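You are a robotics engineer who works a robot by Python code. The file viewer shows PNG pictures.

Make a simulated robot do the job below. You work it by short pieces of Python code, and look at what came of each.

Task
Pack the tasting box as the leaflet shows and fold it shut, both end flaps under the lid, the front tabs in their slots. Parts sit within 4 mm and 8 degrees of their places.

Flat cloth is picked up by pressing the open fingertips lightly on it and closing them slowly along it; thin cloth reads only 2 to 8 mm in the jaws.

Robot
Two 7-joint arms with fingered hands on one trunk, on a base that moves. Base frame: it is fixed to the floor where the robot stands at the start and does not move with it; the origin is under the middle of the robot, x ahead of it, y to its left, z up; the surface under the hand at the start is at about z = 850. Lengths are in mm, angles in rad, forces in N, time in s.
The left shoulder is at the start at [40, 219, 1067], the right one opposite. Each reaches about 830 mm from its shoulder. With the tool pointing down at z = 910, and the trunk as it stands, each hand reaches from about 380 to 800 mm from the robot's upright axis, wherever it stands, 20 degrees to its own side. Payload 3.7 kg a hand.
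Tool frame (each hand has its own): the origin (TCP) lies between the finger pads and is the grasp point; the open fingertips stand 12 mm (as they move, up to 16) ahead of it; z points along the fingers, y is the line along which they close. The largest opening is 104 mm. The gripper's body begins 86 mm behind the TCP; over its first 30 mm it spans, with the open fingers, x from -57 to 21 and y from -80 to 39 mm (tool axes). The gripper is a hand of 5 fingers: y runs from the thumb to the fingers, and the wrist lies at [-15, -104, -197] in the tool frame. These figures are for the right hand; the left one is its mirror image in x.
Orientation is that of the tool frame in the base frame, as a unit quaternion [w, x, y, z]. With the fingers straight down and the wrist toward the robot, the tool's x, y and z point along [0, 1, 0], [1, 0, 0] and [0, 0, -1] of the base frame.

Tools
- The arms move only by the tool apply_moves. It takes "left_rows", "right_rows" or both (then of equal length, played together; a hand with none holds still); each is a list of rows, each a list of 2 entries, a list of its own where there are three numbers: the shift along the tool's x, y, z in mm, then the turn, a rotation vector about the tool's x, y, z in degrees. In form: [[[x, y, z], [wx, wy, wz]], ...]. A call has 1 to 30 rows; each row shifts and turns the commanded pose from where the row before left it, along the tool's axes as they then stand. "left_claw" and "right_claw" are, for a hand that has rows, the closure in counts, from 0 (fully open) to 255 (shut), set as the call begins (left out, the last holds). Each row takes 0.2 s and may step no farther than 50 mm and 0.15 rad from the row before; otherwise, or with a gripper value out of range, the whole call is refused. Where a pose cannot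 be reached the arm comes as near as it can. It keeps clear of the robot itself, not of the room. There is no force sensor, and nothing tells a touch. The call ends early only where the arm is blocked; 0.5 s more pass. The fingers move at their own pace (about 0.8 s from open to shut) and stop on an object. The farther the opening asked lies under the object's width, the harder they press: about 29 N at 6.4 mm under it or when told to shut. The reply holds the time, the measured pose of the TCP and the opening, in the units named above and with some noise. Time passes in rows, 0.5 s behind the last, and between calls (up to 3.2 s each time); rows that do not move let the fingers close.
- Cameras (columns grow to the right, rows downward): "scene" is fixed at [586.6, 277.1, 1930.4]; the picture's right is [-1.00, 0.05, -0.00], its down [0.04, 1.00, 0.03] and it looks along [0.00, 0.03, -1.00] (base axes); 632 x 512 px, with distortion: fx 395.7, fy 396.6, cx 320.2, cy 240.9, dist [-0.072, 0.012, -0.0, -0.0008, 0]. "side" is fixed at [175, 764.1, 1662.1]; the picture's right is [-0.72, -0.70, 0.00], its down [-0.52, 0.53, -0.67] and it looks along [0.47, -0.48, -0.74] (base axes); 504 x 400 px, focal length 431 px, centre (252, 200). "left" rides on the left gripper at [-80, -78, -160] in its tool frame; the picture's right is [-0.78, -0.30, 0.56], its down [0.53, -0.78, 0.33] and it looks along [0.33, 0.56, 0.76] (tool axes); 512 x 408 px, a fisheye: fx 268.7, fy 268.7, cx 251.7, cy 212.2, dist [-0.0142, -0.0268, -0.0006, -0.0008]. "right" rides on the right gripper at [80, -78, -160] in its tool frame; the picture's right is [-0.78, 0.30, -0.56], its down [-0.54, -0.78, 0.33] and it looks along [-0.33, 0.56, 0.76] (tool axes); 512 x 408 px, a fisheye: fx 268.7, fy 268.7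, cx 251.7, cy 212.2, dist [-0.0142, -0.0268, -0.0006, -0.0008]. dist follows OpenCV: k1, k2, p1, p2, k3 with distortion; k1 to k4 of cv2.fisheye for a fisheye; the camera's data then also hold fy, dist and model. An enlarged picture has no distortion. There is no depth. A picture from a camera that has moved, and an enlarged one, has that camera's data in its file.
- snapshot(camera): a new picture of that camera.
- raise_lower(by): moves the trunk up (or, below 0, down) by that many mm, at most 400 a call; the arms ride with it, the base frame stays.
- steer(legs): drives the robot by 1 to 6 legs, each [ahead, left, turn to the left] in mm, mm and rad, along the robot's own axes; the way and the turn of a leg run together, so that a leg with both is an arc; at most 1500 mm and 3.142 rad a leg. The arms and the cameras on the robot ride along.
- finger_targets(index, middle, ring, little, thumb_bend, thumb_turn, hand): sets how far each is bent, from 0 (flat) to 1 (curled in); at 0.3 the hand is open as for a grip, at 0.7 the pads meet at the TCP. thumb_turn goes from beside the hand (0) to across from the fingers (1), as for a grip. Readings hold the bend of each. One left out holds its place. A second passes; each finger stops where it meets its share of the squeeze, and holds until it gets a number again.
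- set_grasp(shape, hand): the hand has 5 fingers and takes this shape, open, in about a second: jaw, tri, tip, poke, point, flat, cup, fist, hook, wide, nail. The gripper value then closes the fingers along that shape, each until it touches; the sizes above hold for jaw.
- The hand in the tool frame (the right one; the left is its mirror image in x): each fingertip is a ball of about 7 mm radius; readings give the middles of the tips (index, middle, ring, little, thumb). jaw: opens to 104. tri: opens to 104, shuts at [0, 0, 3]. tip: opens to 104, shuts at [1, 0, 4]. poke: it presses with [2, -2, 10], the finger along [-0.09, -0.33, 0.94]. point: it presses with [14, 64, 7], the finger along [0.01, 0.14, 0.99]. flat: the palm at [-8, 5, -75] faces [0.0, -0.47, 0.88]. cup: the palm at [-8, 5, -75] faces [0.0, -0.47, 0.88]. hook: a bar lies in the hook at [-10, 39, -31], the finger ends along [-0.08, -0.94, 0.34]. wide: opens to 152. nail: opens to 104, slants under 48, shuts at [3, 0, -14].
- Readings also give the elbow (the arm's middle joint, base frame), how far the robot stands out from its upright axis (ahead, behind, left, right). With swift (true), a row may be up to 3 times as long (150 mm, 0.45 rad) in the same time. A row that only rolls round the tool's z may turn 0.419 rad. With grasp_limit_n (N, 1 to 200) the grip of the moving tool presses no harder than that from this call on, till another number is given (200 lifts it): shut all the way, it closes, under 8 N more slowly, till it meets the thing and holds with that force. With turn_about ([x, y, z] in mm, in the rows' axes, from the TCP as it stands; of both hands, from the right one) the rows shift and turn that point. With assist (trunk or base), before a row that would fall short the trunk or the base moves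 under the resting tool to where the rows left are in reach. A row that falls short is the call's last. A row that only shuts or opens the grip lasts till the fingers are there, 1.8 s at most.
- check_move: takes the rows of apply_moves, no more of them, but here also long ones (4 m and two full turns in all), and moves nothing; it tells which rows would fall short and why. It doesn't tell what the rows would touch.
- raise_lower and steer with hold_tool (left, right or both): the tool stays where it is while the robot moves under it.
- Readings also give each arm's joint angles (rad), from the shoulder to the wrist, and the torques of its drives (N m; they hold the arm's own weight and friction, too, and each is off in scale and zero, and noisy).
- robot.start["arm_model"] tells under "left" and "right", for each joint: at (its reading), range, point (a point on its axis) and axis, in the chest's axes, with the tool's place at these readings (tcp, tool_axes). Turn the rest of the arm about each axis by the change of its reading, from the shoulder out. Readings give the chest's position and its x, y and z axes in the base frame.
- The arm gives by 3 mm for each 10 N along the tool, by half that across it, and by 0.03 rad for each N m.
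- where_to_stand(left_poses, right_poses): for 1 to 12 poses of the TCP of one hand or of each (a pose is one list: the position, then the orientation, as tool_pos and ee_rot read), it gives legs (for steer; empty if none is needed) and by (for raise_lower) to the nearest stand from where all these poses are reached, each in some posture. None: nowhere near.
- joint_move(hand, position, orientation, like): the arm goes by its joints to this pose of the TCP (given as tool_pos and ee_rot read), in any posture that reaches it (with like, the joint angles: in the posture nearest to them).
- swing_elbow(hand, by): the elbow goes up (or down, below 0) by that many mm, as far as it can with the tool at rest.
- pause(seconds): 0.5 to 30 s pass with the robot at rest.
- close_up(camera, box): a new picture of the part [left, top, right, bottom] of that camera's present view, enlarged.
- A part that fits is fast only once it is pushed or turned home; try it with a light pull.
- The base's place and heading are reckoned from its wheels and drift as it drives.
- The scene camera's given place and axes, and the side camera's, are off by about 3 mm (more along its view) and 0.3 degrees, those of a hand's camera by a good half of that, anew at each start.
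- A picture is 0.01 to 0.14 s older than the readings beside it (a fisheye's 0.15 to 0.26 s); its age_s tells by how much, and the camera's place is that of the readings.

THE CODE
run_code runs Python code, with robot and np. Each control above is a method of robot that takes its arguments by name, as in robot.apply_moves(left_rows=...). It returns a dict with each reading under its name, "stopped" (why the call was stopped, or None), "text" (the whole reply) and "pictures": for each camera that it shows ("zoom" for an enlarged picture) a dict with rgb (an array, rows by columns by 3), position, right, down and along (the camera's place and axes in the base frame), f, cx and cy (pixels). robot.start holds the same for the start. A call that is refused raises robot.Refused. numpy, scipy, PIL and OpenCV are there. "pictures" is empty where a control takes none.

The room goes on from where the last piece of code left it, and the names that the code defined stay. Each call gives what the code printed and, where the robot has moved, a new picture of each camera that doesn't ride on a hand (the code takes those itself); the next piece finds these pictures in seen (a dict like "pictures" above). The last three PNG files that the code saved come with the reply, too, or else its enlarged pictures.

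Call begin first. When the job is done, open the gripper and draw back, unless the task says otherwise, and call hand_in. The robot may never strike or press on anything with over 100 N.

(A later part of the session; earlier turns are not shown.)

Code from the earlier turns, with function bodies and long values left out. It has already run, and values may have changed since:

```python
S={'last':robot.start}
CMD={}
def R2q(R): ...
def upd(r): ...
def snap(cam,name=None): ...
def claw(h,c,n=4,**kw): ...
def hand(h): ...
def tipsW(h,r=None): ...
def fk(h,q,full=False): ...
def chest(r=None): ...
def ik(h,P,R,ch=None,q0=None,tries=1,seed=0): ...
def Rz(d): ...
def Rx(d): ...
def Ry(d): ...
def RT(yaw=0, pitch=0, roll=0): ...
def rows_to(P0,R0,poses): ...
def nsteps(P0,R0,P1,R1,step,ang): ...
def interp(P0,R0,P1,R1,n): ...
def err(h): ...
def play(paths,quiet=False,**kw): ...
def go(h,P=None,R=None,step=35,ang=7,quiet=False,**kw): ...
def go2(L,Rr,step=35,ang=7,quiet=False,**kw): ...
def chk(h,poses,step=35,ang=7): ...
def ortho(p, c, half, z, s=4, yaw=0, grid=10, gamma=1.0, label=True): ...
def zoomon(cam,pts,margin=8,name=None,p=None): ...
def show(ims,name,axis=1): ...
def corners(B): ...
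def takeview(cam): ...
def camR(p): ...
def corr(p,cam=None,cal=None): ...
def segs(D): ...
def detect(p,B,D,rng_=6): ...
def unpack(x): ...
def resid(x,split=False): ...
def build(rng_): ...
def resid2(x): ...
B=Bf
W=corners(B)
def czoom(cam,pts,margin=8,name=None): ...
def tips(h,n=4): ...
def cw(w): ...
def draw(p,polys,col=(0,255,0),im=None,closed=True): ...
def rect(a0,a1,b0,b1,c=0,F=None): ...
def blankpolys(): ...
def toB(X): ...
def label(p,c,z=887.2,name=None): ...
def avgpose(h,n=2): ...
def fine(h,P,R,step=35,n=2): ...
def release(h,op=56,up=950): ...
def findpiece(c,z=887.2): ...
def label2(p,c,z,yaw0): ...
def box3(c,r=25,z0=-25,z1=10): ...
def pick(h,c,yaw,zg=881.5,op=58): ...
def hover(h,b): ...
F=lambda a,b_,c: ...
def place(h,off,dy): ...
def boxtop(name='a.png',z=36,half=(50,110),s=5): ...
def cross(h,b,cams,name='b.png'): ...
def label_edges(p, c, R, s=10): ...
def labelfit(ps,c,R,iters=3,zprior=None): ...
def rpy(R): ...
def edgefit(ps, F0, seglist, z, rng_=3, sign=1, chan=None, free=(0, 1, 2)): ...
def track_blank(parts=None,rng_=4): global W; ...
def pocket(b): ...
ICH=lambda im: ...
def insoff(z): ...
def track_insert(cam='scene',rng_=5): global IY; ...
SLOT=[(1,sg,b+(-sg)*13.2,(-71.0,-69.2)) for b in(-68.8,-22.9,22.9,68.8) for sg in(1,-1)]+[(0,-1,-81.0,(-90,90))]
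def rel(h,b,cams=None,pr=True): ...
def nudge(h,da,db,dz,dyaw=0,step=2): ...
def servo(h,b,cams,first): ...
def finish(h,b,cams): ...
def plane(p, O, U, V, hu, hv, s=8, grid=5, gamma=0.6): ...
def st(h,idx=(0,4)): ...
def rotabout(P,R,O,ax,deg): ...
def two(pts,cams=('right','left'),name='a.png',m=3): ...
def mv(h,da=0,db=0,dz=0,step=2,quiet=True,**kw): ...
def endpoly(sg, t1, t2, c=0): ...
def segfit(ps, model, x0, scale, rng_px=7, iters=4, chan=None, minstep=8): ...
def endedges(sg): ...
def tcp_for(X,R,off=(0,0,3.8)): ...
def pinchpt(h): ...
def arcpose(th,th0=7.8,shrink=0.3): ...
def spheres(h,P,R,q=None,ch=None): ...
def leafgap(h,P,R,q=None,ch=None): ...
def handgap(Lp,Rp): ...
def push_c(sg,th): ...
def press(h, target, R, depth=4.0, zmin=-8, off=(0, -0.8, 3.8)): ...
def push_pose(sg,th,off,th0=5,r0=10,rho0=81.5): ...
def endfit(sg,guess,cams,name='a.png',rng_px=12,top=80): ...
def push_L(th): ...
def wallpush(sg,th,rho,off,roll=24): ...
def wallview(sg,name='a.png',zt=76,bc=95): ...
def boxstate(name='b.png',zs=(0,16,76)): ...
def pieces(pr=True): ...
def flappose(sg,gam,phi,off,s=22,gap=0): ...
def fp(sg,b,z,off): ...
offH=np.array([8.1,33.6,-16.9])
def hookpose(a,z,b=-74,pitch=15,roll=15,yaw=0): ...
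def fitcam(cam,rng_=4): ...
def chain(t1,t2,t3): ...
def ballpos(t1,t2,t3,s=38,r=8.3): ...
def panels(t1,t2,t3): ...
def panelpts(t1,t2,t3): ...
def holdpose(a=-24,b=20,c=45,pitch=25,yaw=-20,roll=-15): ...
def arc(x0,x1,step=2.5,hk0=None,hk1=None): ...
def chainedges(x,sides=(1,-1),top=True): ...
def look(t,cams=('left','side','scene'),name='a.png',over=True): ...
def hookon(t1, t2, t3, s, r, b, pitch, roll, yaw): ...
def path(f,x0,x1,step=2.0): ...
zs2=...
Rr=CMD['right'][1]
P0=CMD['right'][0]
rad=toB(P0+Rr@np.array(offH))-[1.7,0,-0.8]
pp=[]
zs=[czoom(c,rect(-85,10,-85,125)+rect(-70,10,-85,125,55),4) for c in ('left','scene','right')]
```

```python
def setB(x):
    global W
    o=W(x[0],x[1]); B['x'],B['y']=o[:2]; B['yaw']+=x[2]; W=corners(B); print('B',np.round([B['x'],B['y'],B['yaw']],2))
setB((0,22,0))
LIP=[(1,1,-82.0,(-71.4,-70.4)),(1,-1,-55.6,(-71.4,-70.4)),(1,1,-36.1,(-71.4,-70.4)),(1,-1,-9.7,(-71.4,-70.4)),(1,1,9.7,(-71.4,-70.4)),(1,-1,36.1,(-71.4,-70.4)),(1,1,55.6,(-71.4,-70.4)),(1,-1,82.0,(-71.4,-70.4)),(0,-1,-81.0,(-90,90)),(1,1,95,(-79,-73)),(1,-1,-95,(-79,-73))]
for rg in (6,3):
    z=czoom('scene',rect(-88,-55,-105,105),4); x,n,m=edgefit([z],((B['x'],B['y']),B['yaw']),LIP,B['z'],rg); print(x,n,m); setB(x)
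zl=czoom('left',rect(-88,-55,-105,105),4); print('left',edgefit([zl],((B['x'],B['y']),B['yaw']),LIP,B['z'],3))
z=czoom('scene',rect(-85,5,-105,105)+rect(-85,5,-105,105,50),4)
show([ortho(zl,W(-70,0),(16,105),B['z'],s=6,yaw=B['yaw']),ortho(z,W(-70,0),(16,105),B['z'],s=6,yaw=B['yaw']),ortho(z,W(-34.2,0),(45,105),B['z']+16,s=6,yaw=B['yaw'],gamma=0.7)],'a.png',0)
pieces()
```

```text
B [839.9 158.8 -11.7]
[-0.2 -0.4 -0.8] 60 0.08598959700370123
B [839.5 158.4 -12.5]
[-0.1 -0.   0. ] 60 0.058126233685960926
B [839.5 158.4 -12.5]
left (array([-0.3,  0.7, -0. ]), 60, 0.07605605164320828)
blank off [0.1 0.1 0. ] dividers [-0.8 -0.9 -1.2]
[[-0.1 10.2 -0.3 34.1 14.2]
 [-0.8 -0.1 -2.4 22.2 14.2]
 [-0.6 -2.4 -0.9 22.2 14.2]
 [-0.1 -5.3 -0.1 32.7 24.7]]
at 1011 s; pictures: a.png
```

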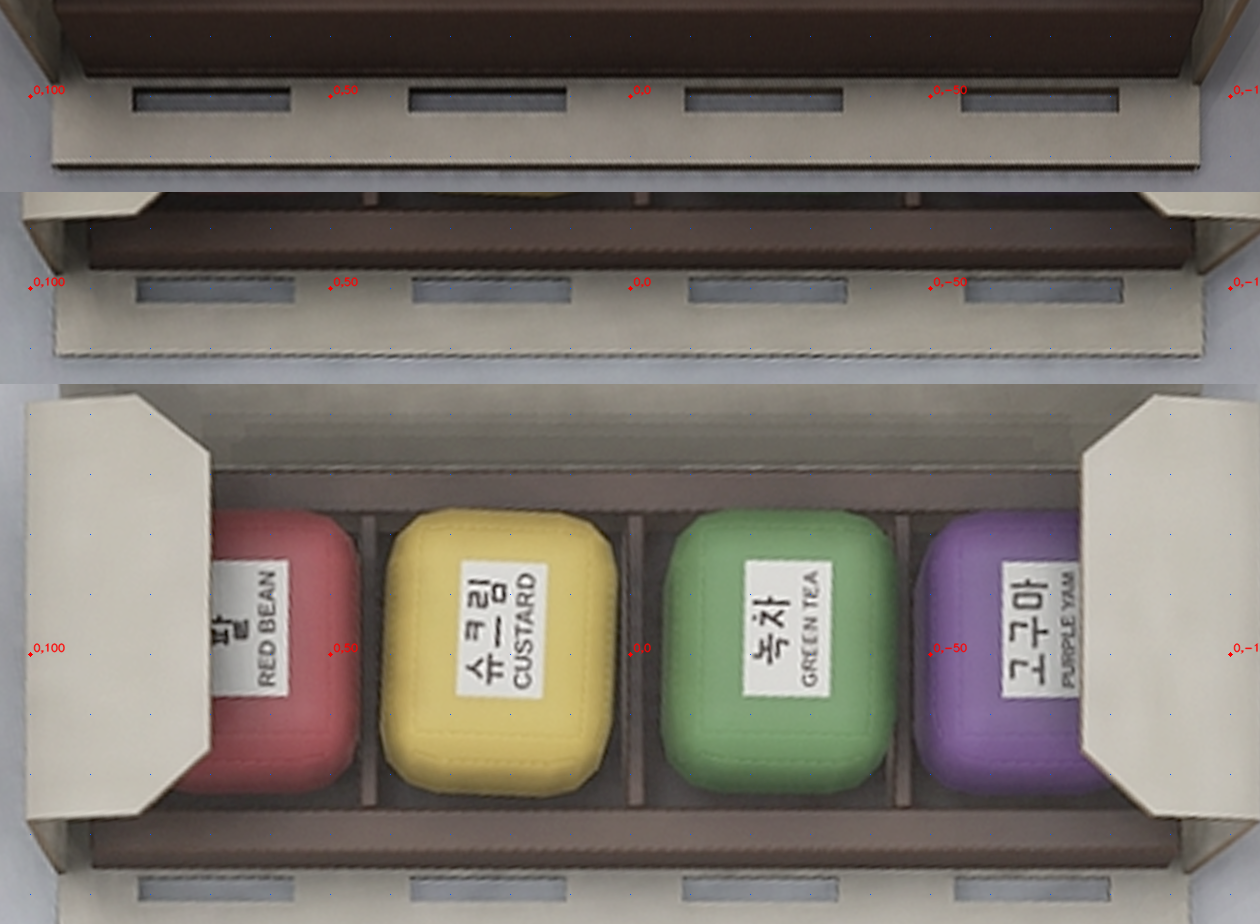

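```python
go('left',[640,300,960],RT(-25,10,0),step=30,quiet=True); upd(robot.pause(seconds=1.0))
ps=look((70,3,0),cams=('left','side','scene','right'),name=None)
x,n,m=segfit(ps,chainedges,(70,3,0),(20,20,20),rng_px=10); print(x,n,m); T=x
show([draw(p,panels(*x)+[rect(-81,1.7,-95,95)]) for p in ps[:3]],'a.png')
q=None
for X in [(66,3,0,42,8.3,15,15,10,18),(91,16,4,30,8.3,15,15,10,18),(91,50,5,14,8.3,10,20,8,18),(91,85,3,2,8.3,0,25,8,18)]:
    Rp=hookon(*X); e,q,el=ik('right',*Rp,q0=q)[0]
    tp=np.array(S['last']['right_fingertips']); _,h2,h3,e_,d=chain(*X[:3]); nn=np.array([d[1],-d[0]])
    TB=np.array([toB(Rp[0]+Rp[1]@t) for t in tp])
    print(X[:4],'ik',round(e,1),np.round(q,2),'b',np.round(TB[:,1]),'s',np.round((TB[:,[0,2]]-h3)@d),'r',np.round((TB[:,[0,2]]-h3)@nn,1),'gap',round(handgap(CMD['left'],Rp)))
```

```text
[68.7 12.6 -0.9] 192 0.49835583037649417
(66, 3, 0, 42) ik 0.0 [ 1.6  0.5 -1.3  1.2 -2.2  1.1 -2.2] b [ 15.   1. -18. -43.  51.] s [42. 38. 38. 44. 72.] r [ 8.3 21.8 21.4 13.1 -9.8] gap 126
(91, 16, 4, 30) ik 0.0 [ 1.6  0.6 -1.3  1.6 -2.3  1.3 -1.9] b [ 15.   1. -18. -43.  51.] s [30. 18. 18. 28. 65.] r [ 8.2 15.7 15.4 13.2 15. ] gap 73
(91, 50, 5, 14) ik 0.0 [ 1.4  0.7 -1.4  1.9 -2.6  1.3 -1.8] b [ 10.  -4. -24. -48.  47.] s [14.  0.  1. 11. 40.] r [ 8.2  8.8  8.6 11.5 31.3] gap 44
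(91, 85, 3, 2) ik 0.0 [ 1.3  0.7 -1.4  1.9 -2.8  1.3 -1.6] b [  0. -14. -33. -58.  36.] s [  2. -11. -10.  -3.  14.] r [15.1  8.7  8.3 15.  48.9] gap 58
at 1013 s; pictures: scene, side, a.png
```

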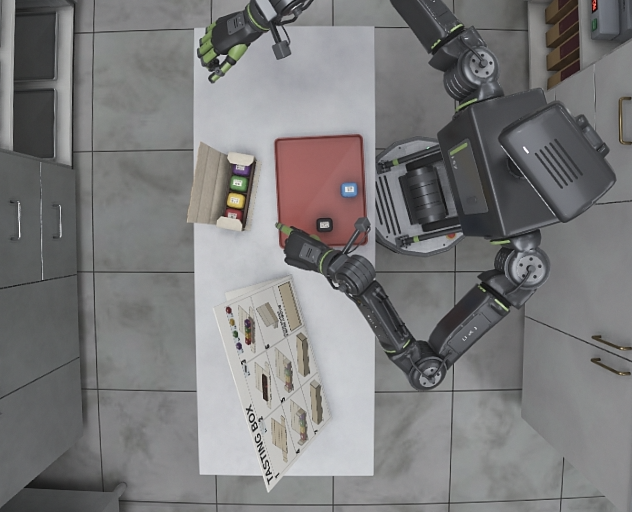

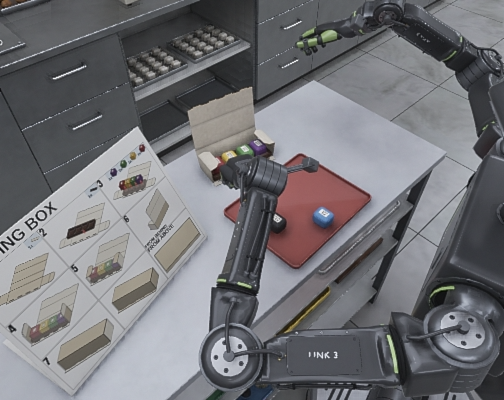

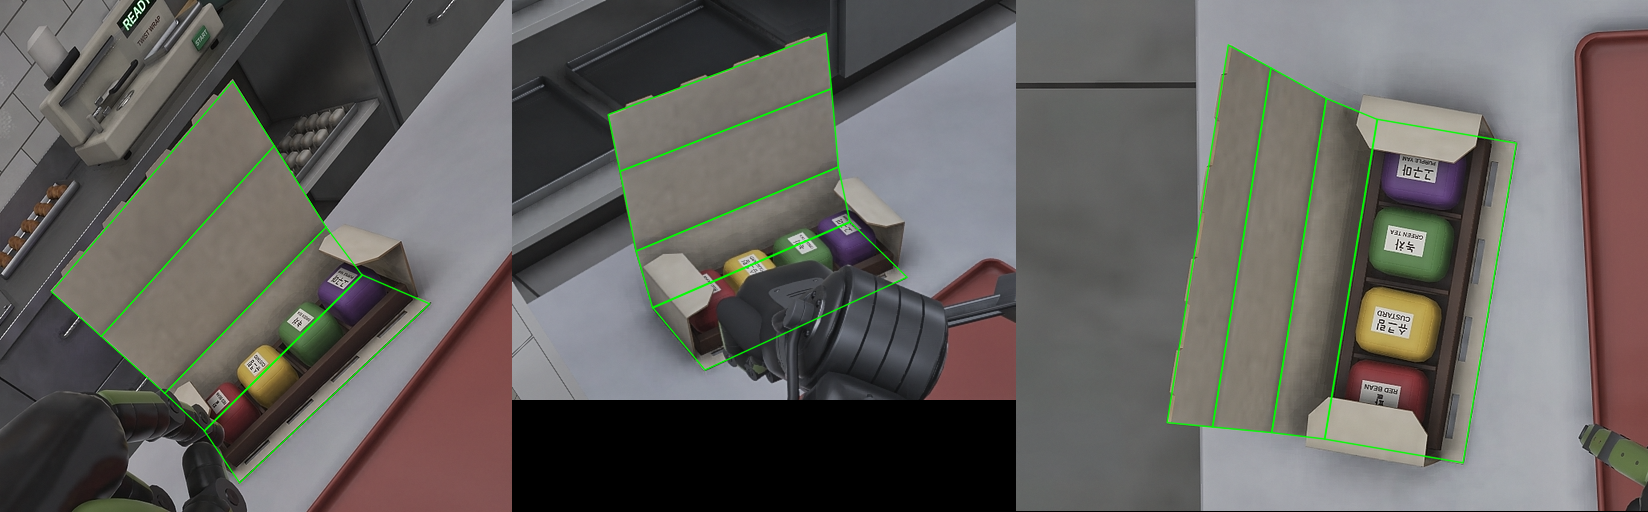

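```python
go('left',[610,320,950],RT(-28,10,0),step=30,quiet=True)
t=(68.7,12.6,0)
pre=[hookon(*t,95,24,-40,15,10,18),hookon(*t,90,22,15,15,10,18),hookon(*t,43,20,15,15,10,18)]
XA=(68.7,12.6,0,43,11,15,15,10,18); XB=(91,25,4,30,8.3,15,15,10,18); XC=(91,55,4,15,8.3,12,20,8,15); XD=(91,84,3,6,8.3,12,25,6,10)
print(chk('right',pre+[hookon(*X) for X in (XA,XB,XC,XD)]))
for p in pre: go('right',*p,step=25,quiet=True)
go('right',*hookon(*XA),step=4); upd(robot.pause(seconds=0.5))
print(st('right',(0,1,2,3)))
ps=look(t,cams=('left','side','right'))
```

```text
every row is in reach
right fingertips at the last pose, as now bent (base frame): [[767.0, 186.0, 921.0], [773.0, 168.0, 915.0], [765.0, 150.0, 915.0], [750.0, 130.0, 923.0], [769.0, 225.0, 954.0]]
right at [862.6 153.4 982.9] err [-0.  -1.5 -0.2] [ 0.   0.2 -0.1]
z 982.5 err [ 0.9 -2.1 -0.6] w 39.9 tipsT [[8.3, 33.6, -16.7], [-10.2, 37.5, -10.1], [-27.9, 31.4, -15.0], [-46.8, 21.2, -30.1]] tipsB [[49.6, 13.3, 157.2], [60.8, -1.0, 148.8], [60.4, -20.4, 148.9], [54.7, -44.5, 157.5]]
at 1020 s; pictures: scene, side, a.png
```

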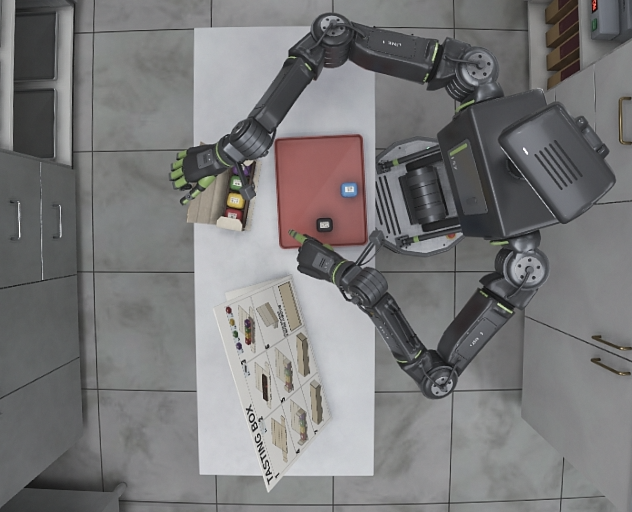

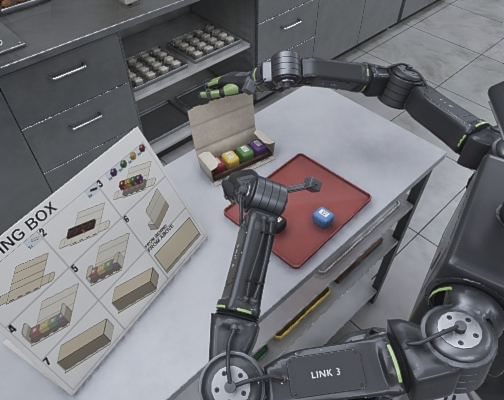

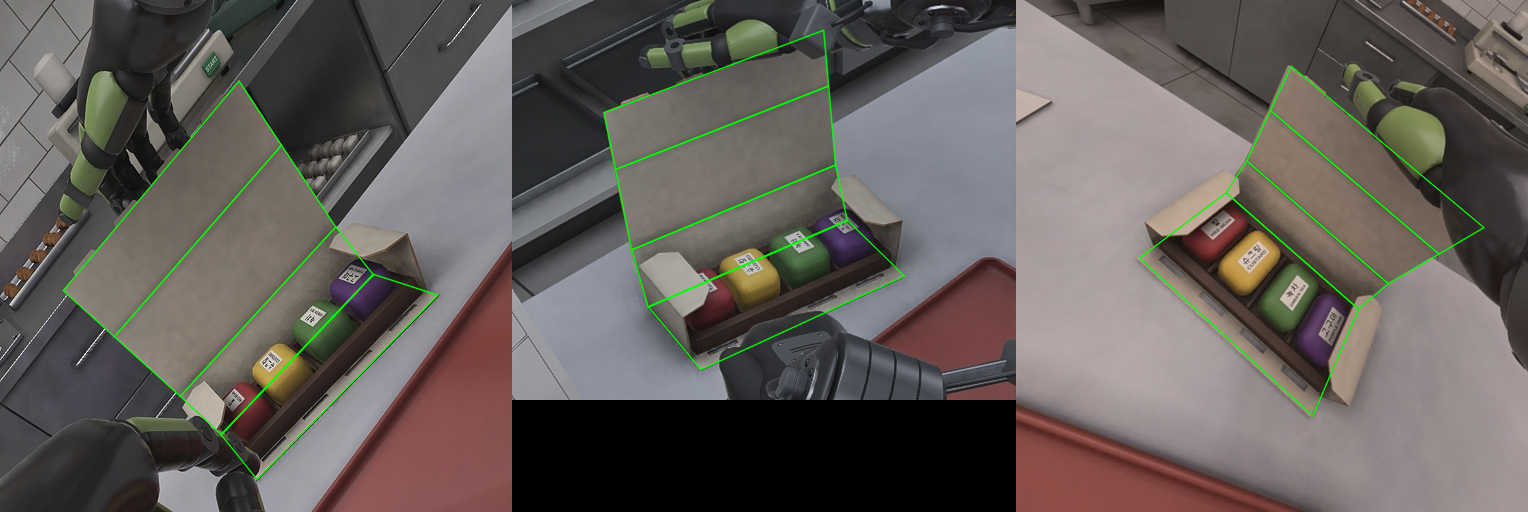

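```python
def frameX(x):
    # x: da, db, dyaw, tip about the lip edge
    Q=Rz(x[2]); t=np.radians(x[3]); ct,sn=np.cos(t),np.sin(t)
    def F(a,b,c=0):
        u,w=a+81,c+1.6; a2,c2=u*ct-w*sn-81,u*sn+w*ct-1.6
        v=Q@np.array([a2+35,b,c2]); return W(v[0]-35+x[0],v[1]+x[1],v[2])
    return F
def allpolys(x):
    F=frameX(x); c=chain(*x[4:7])[:4]
    return [[F(p[0],-95,p[1]),F(q[0],-95,q[1]),F(q[0],95,q[1]),F(p[0],95,p[1])] for p,q in zip(c[:-1],c[1:])]+[rect(-81,1.7,-95,95,0,F)]
def alledges(x):
    F=frameX(x); c=chain(*x[4:7])[:4]; E=[]
    for g in (1,-1):
        E+=[(F(p[0],95*g,p[1]),F(q[0],95*g,q[1])) for p,q in zip(c[:-1],c[1:])]
        E+=[(F(-81,95*g,-0.8),F(-69,95*g,-0.8))]
    E+=[(F(c[3][0],b0,c[3][1]),F(c[3][0],b1,c[3][1])) for b0,b1 in [(95,82),(56,36),(10,-10),(-36,-56)]]
    E+=[(F(-81,95,-0.3),F(-81,-95,-0.3))]
    return E
def fitall(t,cams=('left','side','right'),name='a.png',rng_px=8,x0=(0,0,0,0)):
    ps=look(t,cams,name=None); x,n,m=segfit(ps,alledges,list(x0)+list(t),(5,5,5,5,20,20,20),rng_px=rng_px)
    print('da db dyaw tip t1 t2 t3',np.round(x,1),n,round(m,2))
    if name: show([draw(p,allpolys(x)) for p in ps[:3]],name)
    return x,ps
fitall(t,name=None)
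XA2=(80,18,2,36,8.3,15,15,10,18)
play({'right':path(hookon,XA,XA2,1.8)}); upd(robot.pause(seconds=1.0)); print(st('right',(0,)))
x,ps=fitall(XA2[:3])
```

```text
da db dyaw tip t1 t2 t3 [-0.9  0.7 -0.1  0.8 66.2 15.8 -0.7] 253 0.97
right at [817.2 164.4 983. ] err [-0.6 -0.5  1. ] [ 0.1  0.2 -0.1]
z 982.8 err [-0.5 -0.8  0.8] w 39.9 tipsT [[8.3, 33.6, -16.7]] tipsB [[2.0, 14.4, 157.6]]
da db dyaw tip t1 t2 t3 [-0.7  0.4 -0.   1.  80.3 16.1 -0.9] 235 1.02
at 1027 s; pictures: scene, side, a.png
```

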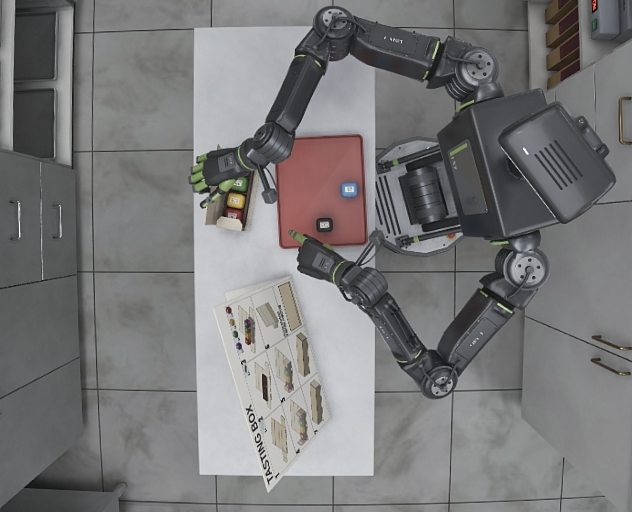

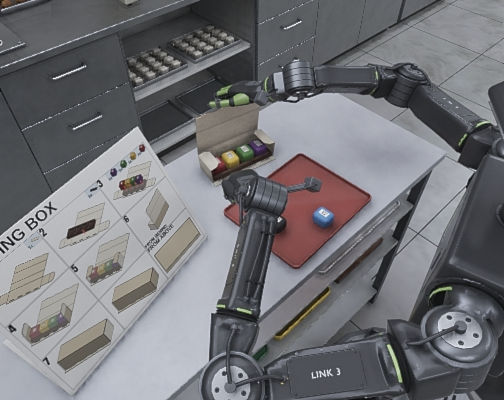

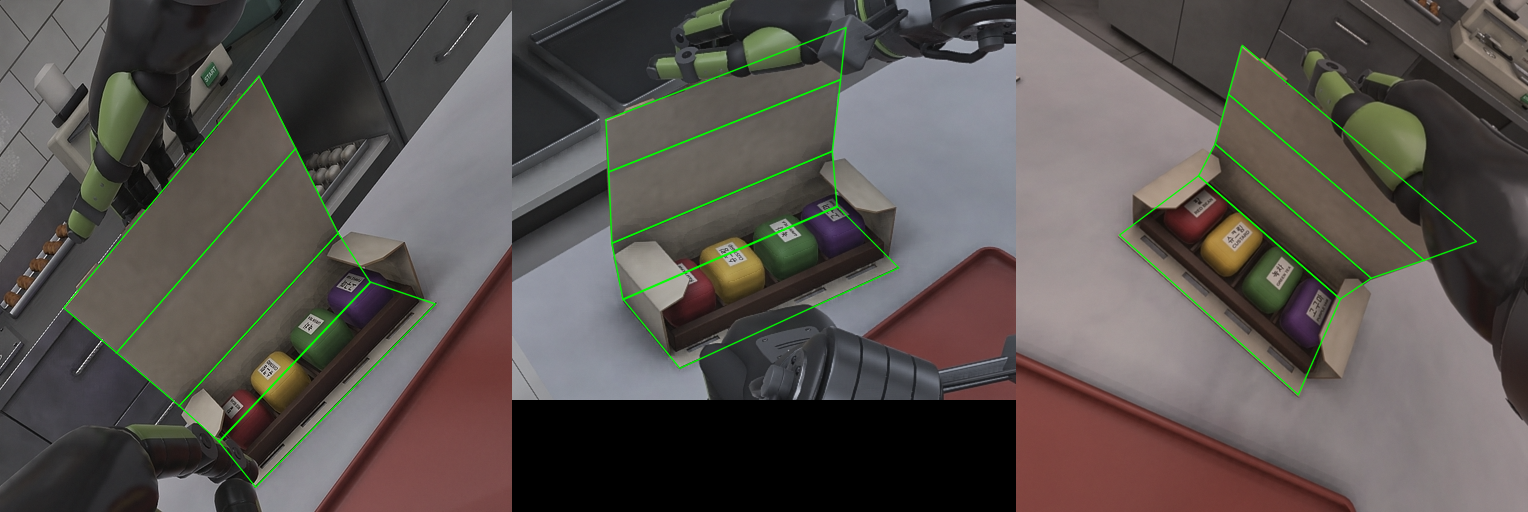

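```python
XB=(91,22,2,30,8.3,15,15,10,18)
play({'right':path(hookon,XA2,XB,1.6)}); upd(robot.pause(seconds=1.0)); print(st('right',(0,)))
x,ps=fitall(XB[:3],name='b.png')
if abs(x[3])<3 and abs(x[0])<3:
    XB2=(91,36,3,24,8.3,14,17,9,17)
    play({'right':path(hookon,XB,XB2,1.2)}); upd(robot.pause(seconds=1.0)); print(st('right',(0,)))
    x,ps=fitall(XB2[:3])
```

```text
right at [784.  173.2 971.1] err [ 0.1  0.8 -0.4] [-0.1  0.1 -0.1]
z 971.1 err [ 0.3  0.8 -0.4] w 39.7 tipsT [[7.6, 32.2, -16.7]] tipsB [[-33.4, 15.1, 145.4]]
da db dyaw tip t1 t2 t3 [ 0.9  0.3 -0.4  1.1 90.6 21.8  0.1] 232 0.49
right at [766.1 174.2 954.6] err [ 0.3 -1.6 -0.3] [-0.4 -0.3  0.1]
z 954.5 err [ 0.4 -1.5 -0.4] w 40.1 tipsT [[7.0, 32.9, -17.1]] tipsB [[-51.2, 11.6, 130.1]]
da db dyaw tip t1 t2 t3 [-0.2  0.3 -0.2  0.6 91.8 35.2 -0.6] 223 0.75
at 1038 s; pictures: scene, side, b.png, a.png
```

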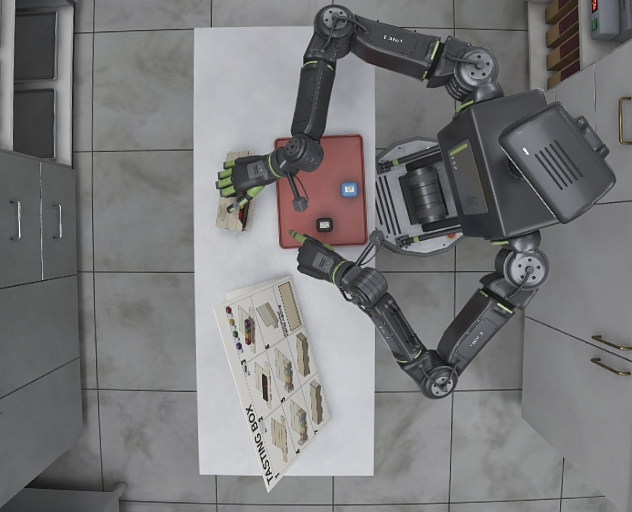

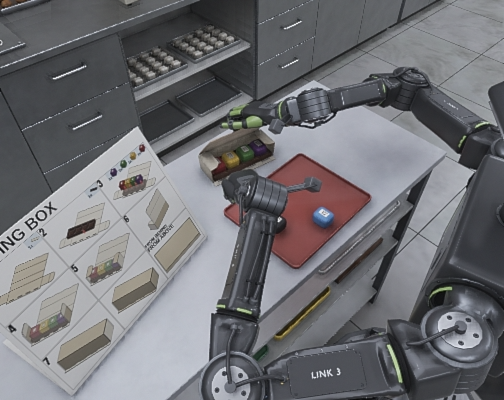

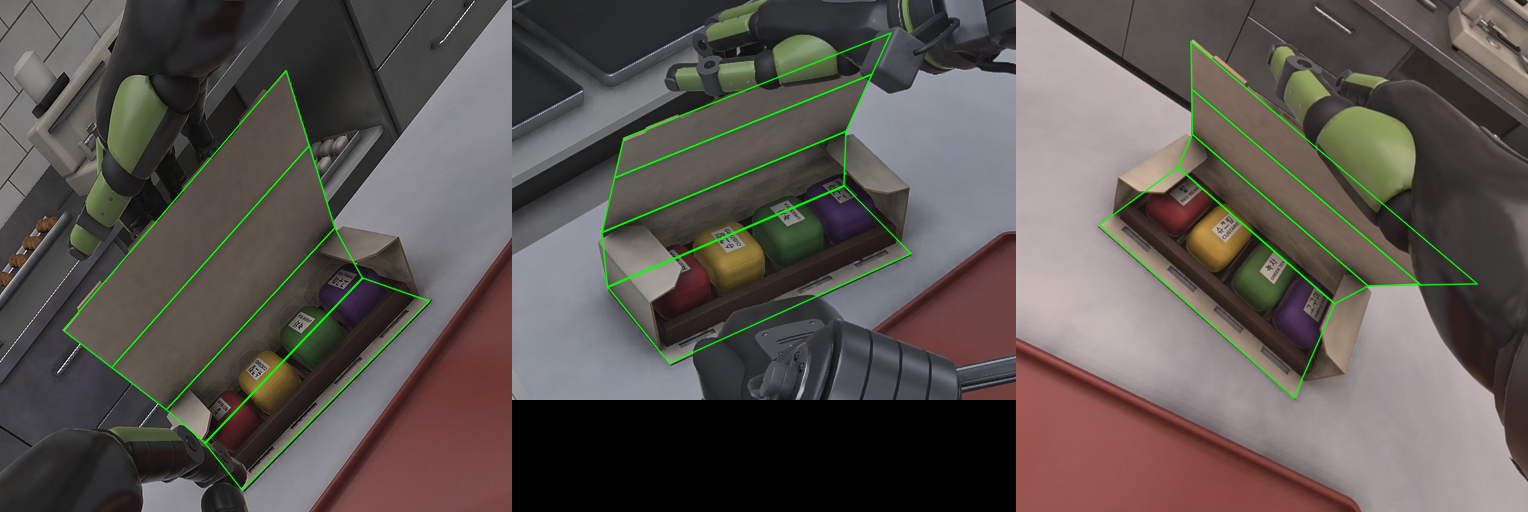

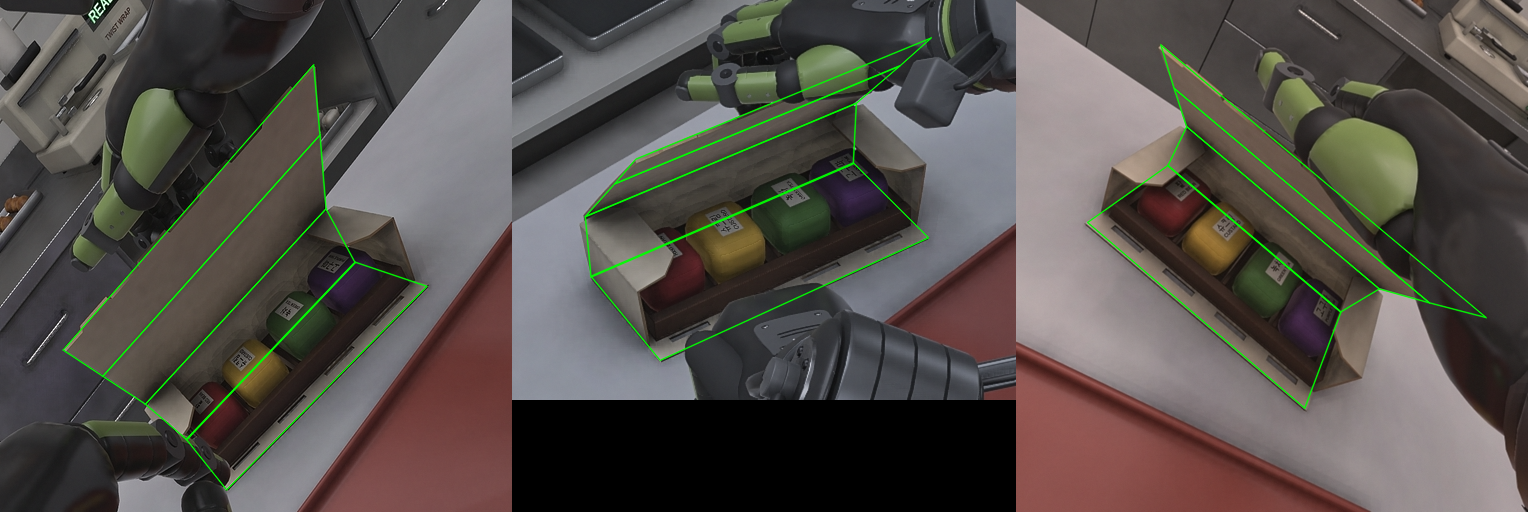

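```python
XC=(91.5,58,0,17,7.8,12,20,8,15)
play({'right':path(hookon,XB2,XC,1.2)}); upd(robot.pause(seconds=2.0)); print(st('right',(0,1,2)))
x,ps=fitall(XC[:3],cams=('left','side','scene'),name='b.png')
if abs(x[3])<3 and abs(x[0])<3:
    XC2=(91.5,75,0,15,7.8,12,23,7,12)
    play({'right':path(hookon,XC,XC2,1.2)}); upd(robot.pause(seconds=2.0)); print(st('right',(0,1,2)))
    x,ps=fitall(XC2[:3],cams=('left','side','scene'),name=None); show([p['rgb'] for p in ps],'a.png')
```

```text
right at [744.7 177.7 925.7] err [-2.3 -1.2  0.2] [-0.1  0.2  0.5]
z 925.9 err [-2.4 -1.1  0.4] w 40.1 tipsT [[7.7, 33.5, -16.7], [-10.2, 37.5, -10.1], [-27.9, 31.4, -15.0]] tipsB [[-73.6, 10.4, 102.6], [-62.6, -4.0, 95.5], [-64.0, -23.3, 95.8]]
da db dyaw tip t1 t2 t3 [ 0.1  0.1 -0.2  0.4 91.8 58.4 -1. ] 240 0.53
right at [737.1 181.6 904.7] err [-1.6 -0.4  1.1] [-0.2  0.   0.3]
z 904.8 err [-1.6 -0.3  1.2] w 40.1 tipsT [[7.7, 33.5, -16.7], [-9.6, 36.9, -9.8], [-27.4, 31.0, -14.9]] tipsB [[-82.8, 11.3, 82.8], [-72.8, -3.3, 76.0], [-75.3, -22.6, 76.4]]
da db dyaw tip t1 t2 t3 [ 0.3  0.3 -0.1  0.2 91.2 76.   2.6] 255 0.48
at 1053 s; pictures: scene, side, b.png, a.png
```

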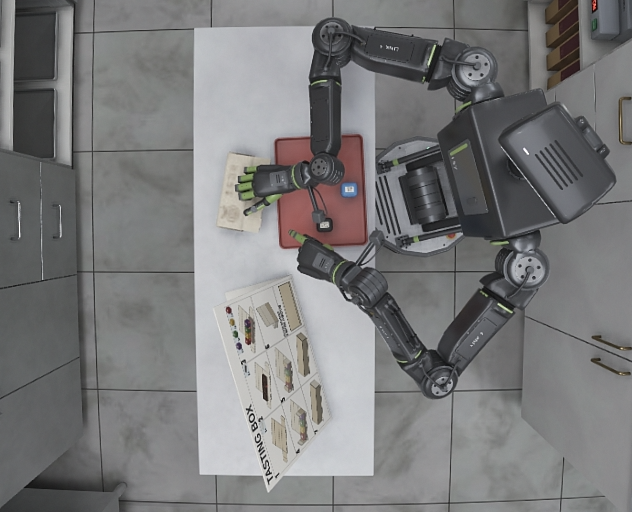

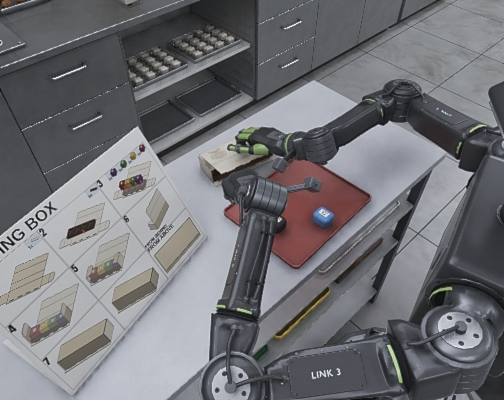

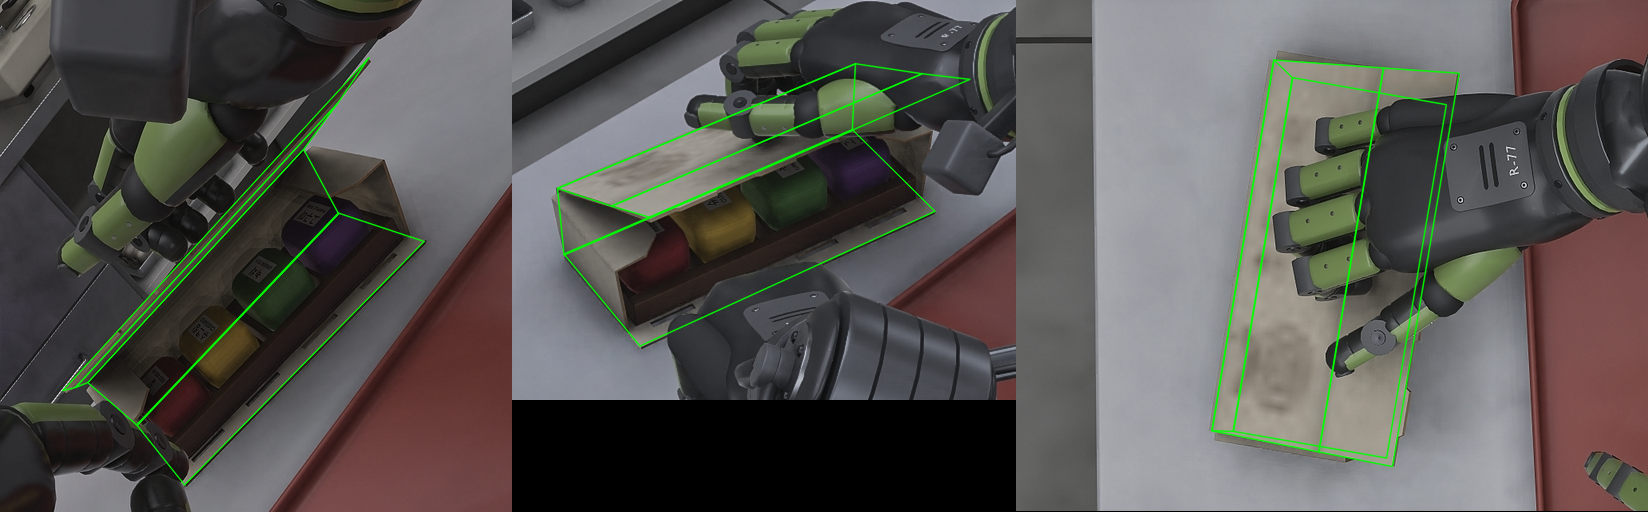

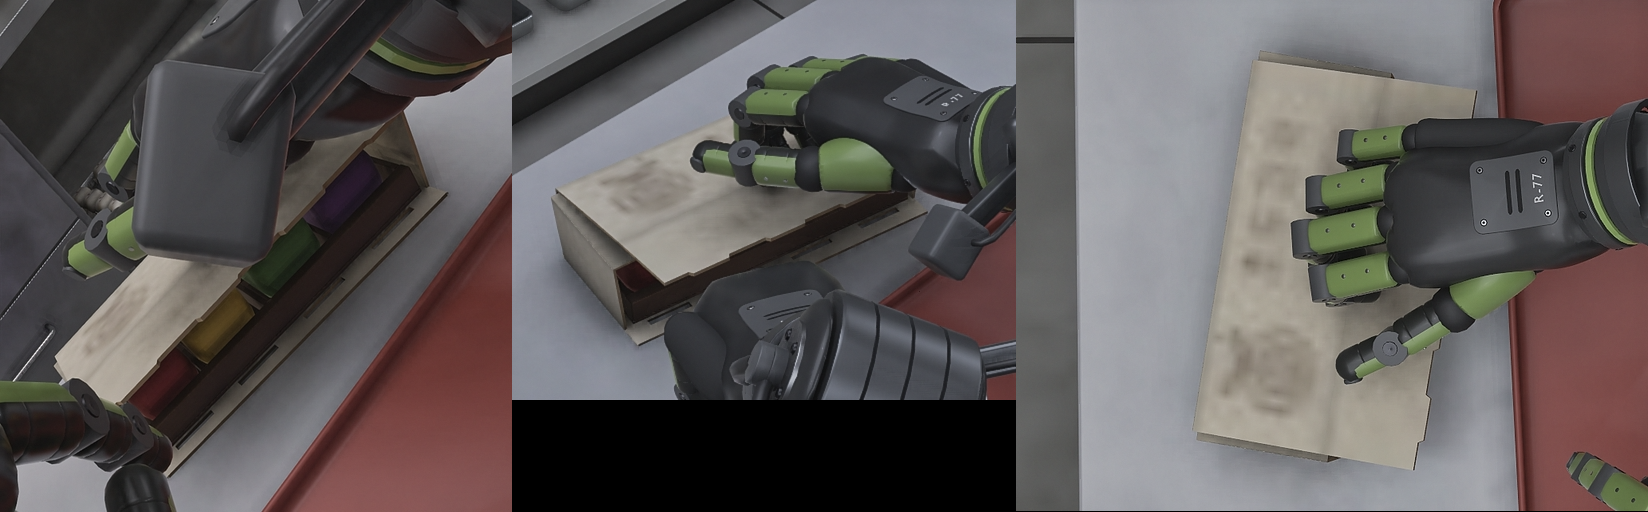

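```python
print(handgap(CMD['left'],CMD['right']))
XD=(83,92,1,15,7.8,12,25,6,10)
print(handgap(CMD['left'],hookon(*XD)), np.round(toB(hookon(*XD)[0])))
play({'right':path(hookon,XC2,XD,1.0)}); upd(robot.pause(seconds=2.0)); print(st('right',(0,1,2)))
x,ps=fitall(XD[:3],cams=('left','side','scene'),name=None,rng_px=10); show([p['rgb'] for p in ps],'a.png'); show([draw(p,allpolys(x)) for p in ps],'b.png')
```

```text
33.03156605257779
25.248640915744133 [-99.   2.  40.]
right at [740.9 180.3 891.3] err [-1.9 -1.4  0.5] [-0.1  0.1  0.1]
z 891.4 err [-2.1 -0.9  0.6] w 40.1 tipsT [[7.7, 33.5, -16.7], [-11.9, 36.1, -10.3], [-27.4, 31.0, -14.9]] tipsB [[-79.6, 10.5, 70.1], [-70.5, -7.0, 63.6], [-73.5, -23.7, 64.2]]
da db dyaw tip t1 t2 t3 [ 0.4  0.4 -0.   0.6 83.6 91.9 -3.3] 261 0.57
at 1058 s; pictures: scene, side, a.png, b.png
```

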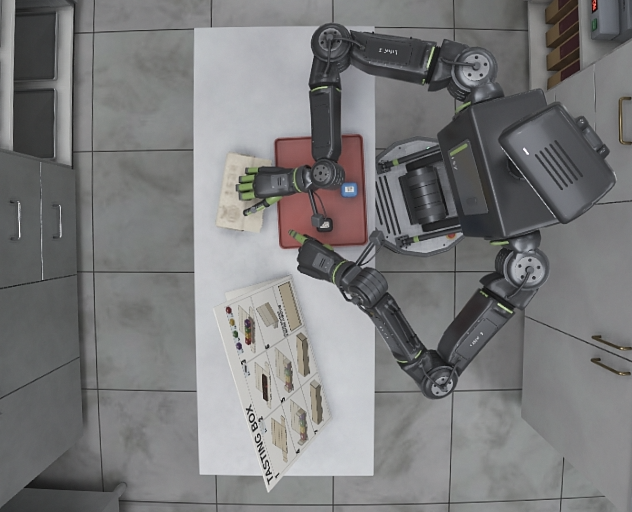

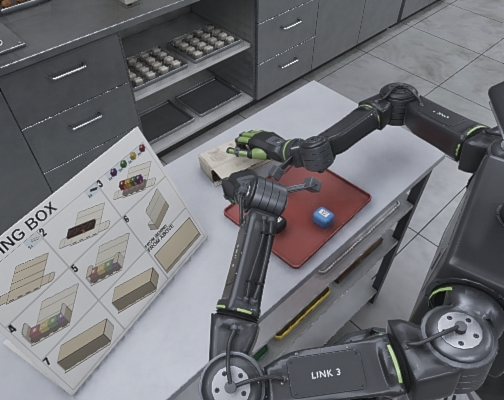

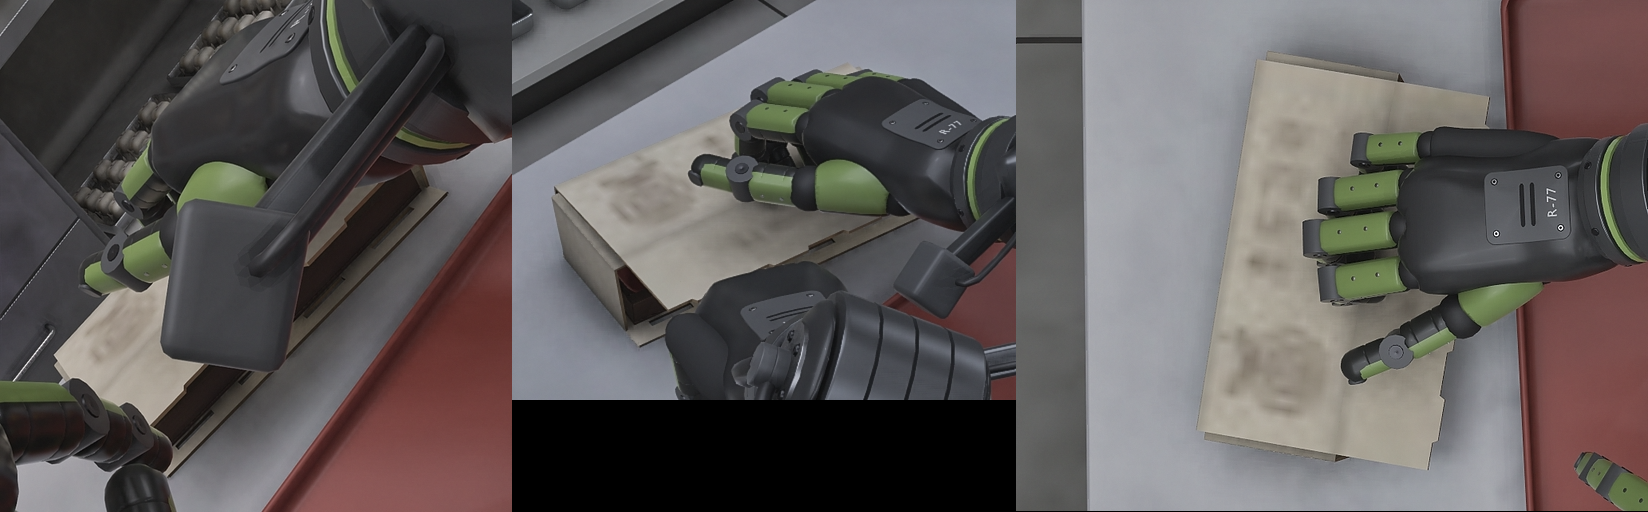

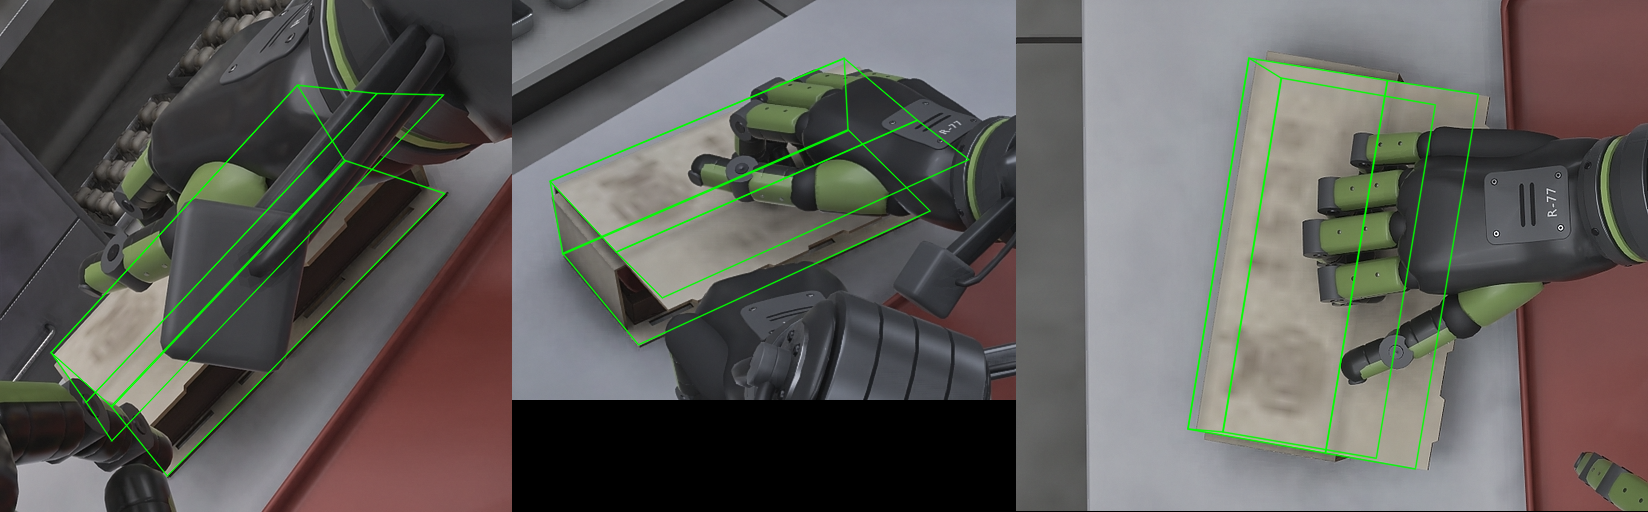

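```python
def alledges(x):
    F=frameX(x); c=chain(*x[4:7]); d=c[4]; c=c[:4]; E=[]
    for g in (1,-1):
        E+=[(F(p[0],95*g,p[1]),F(q[0],95*g,q[1])) for p,q in zip(c[1:-1],c[2:])]
        E+=[(F(-81,95*g,-0.8),F(-69,95*g,-0.8))]
    E+=[(F(c[3][0],b0,c[3][1]),F(c[3][0],b1,c[3][1])) for b0,b1 in [(95,82),(56,36),(10,-10),(-36,-56),(-82,-95)]]
    E+=[(F(-81,95,-0.3),F(-81,-95,-0.3))]
    E+=[(F(c[1][0]+0.6,95,c[1][1]+0.6),F(c[1][0]+0.6,-95,c[1][1]+0.6))]
    return E
for P,R in [(np.array([600,345,950.]),RT(-28,10,0)),(np.array([640,370,940.]),RT(-45,15,0)),(np.array([690,340,930.]),RT(-50,15,-10))]:
    e,q,el=ik('left',P,R)[0]; print(P,round(e,1),round(leafgap('left',P,R,q)),round(handgap((P,R),CMD['right'])),np.round(toB(P+R@[-80,-78,-160])))
go('left',[600,350,950],RT(-28,10,0),step=20,quiet=True); upd(robot.pause(seconds=1.0))
x,ps=fitall((90,85,2),cams=('left','side','scene'),name='b.png',rng_px=6); show([p['rgb'] for p in ps],'a.png')
```

```text
[600. 345. 950.] 0.0 96 45 [-396.   81.  243.]
[640. 370. 940.] 0.0 51 78 [-382.  159.  223.]
[690. 340. 930.] 0.0 19 91 [-311.  177.  224.]
da db dyaw tip t1 t2 t3 [-0.4  0.2 -0.  -0.7 89.3 85.9  4.8] 362 0.26
at 1060 s; pictures: scene, side, b.png, a.png
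```

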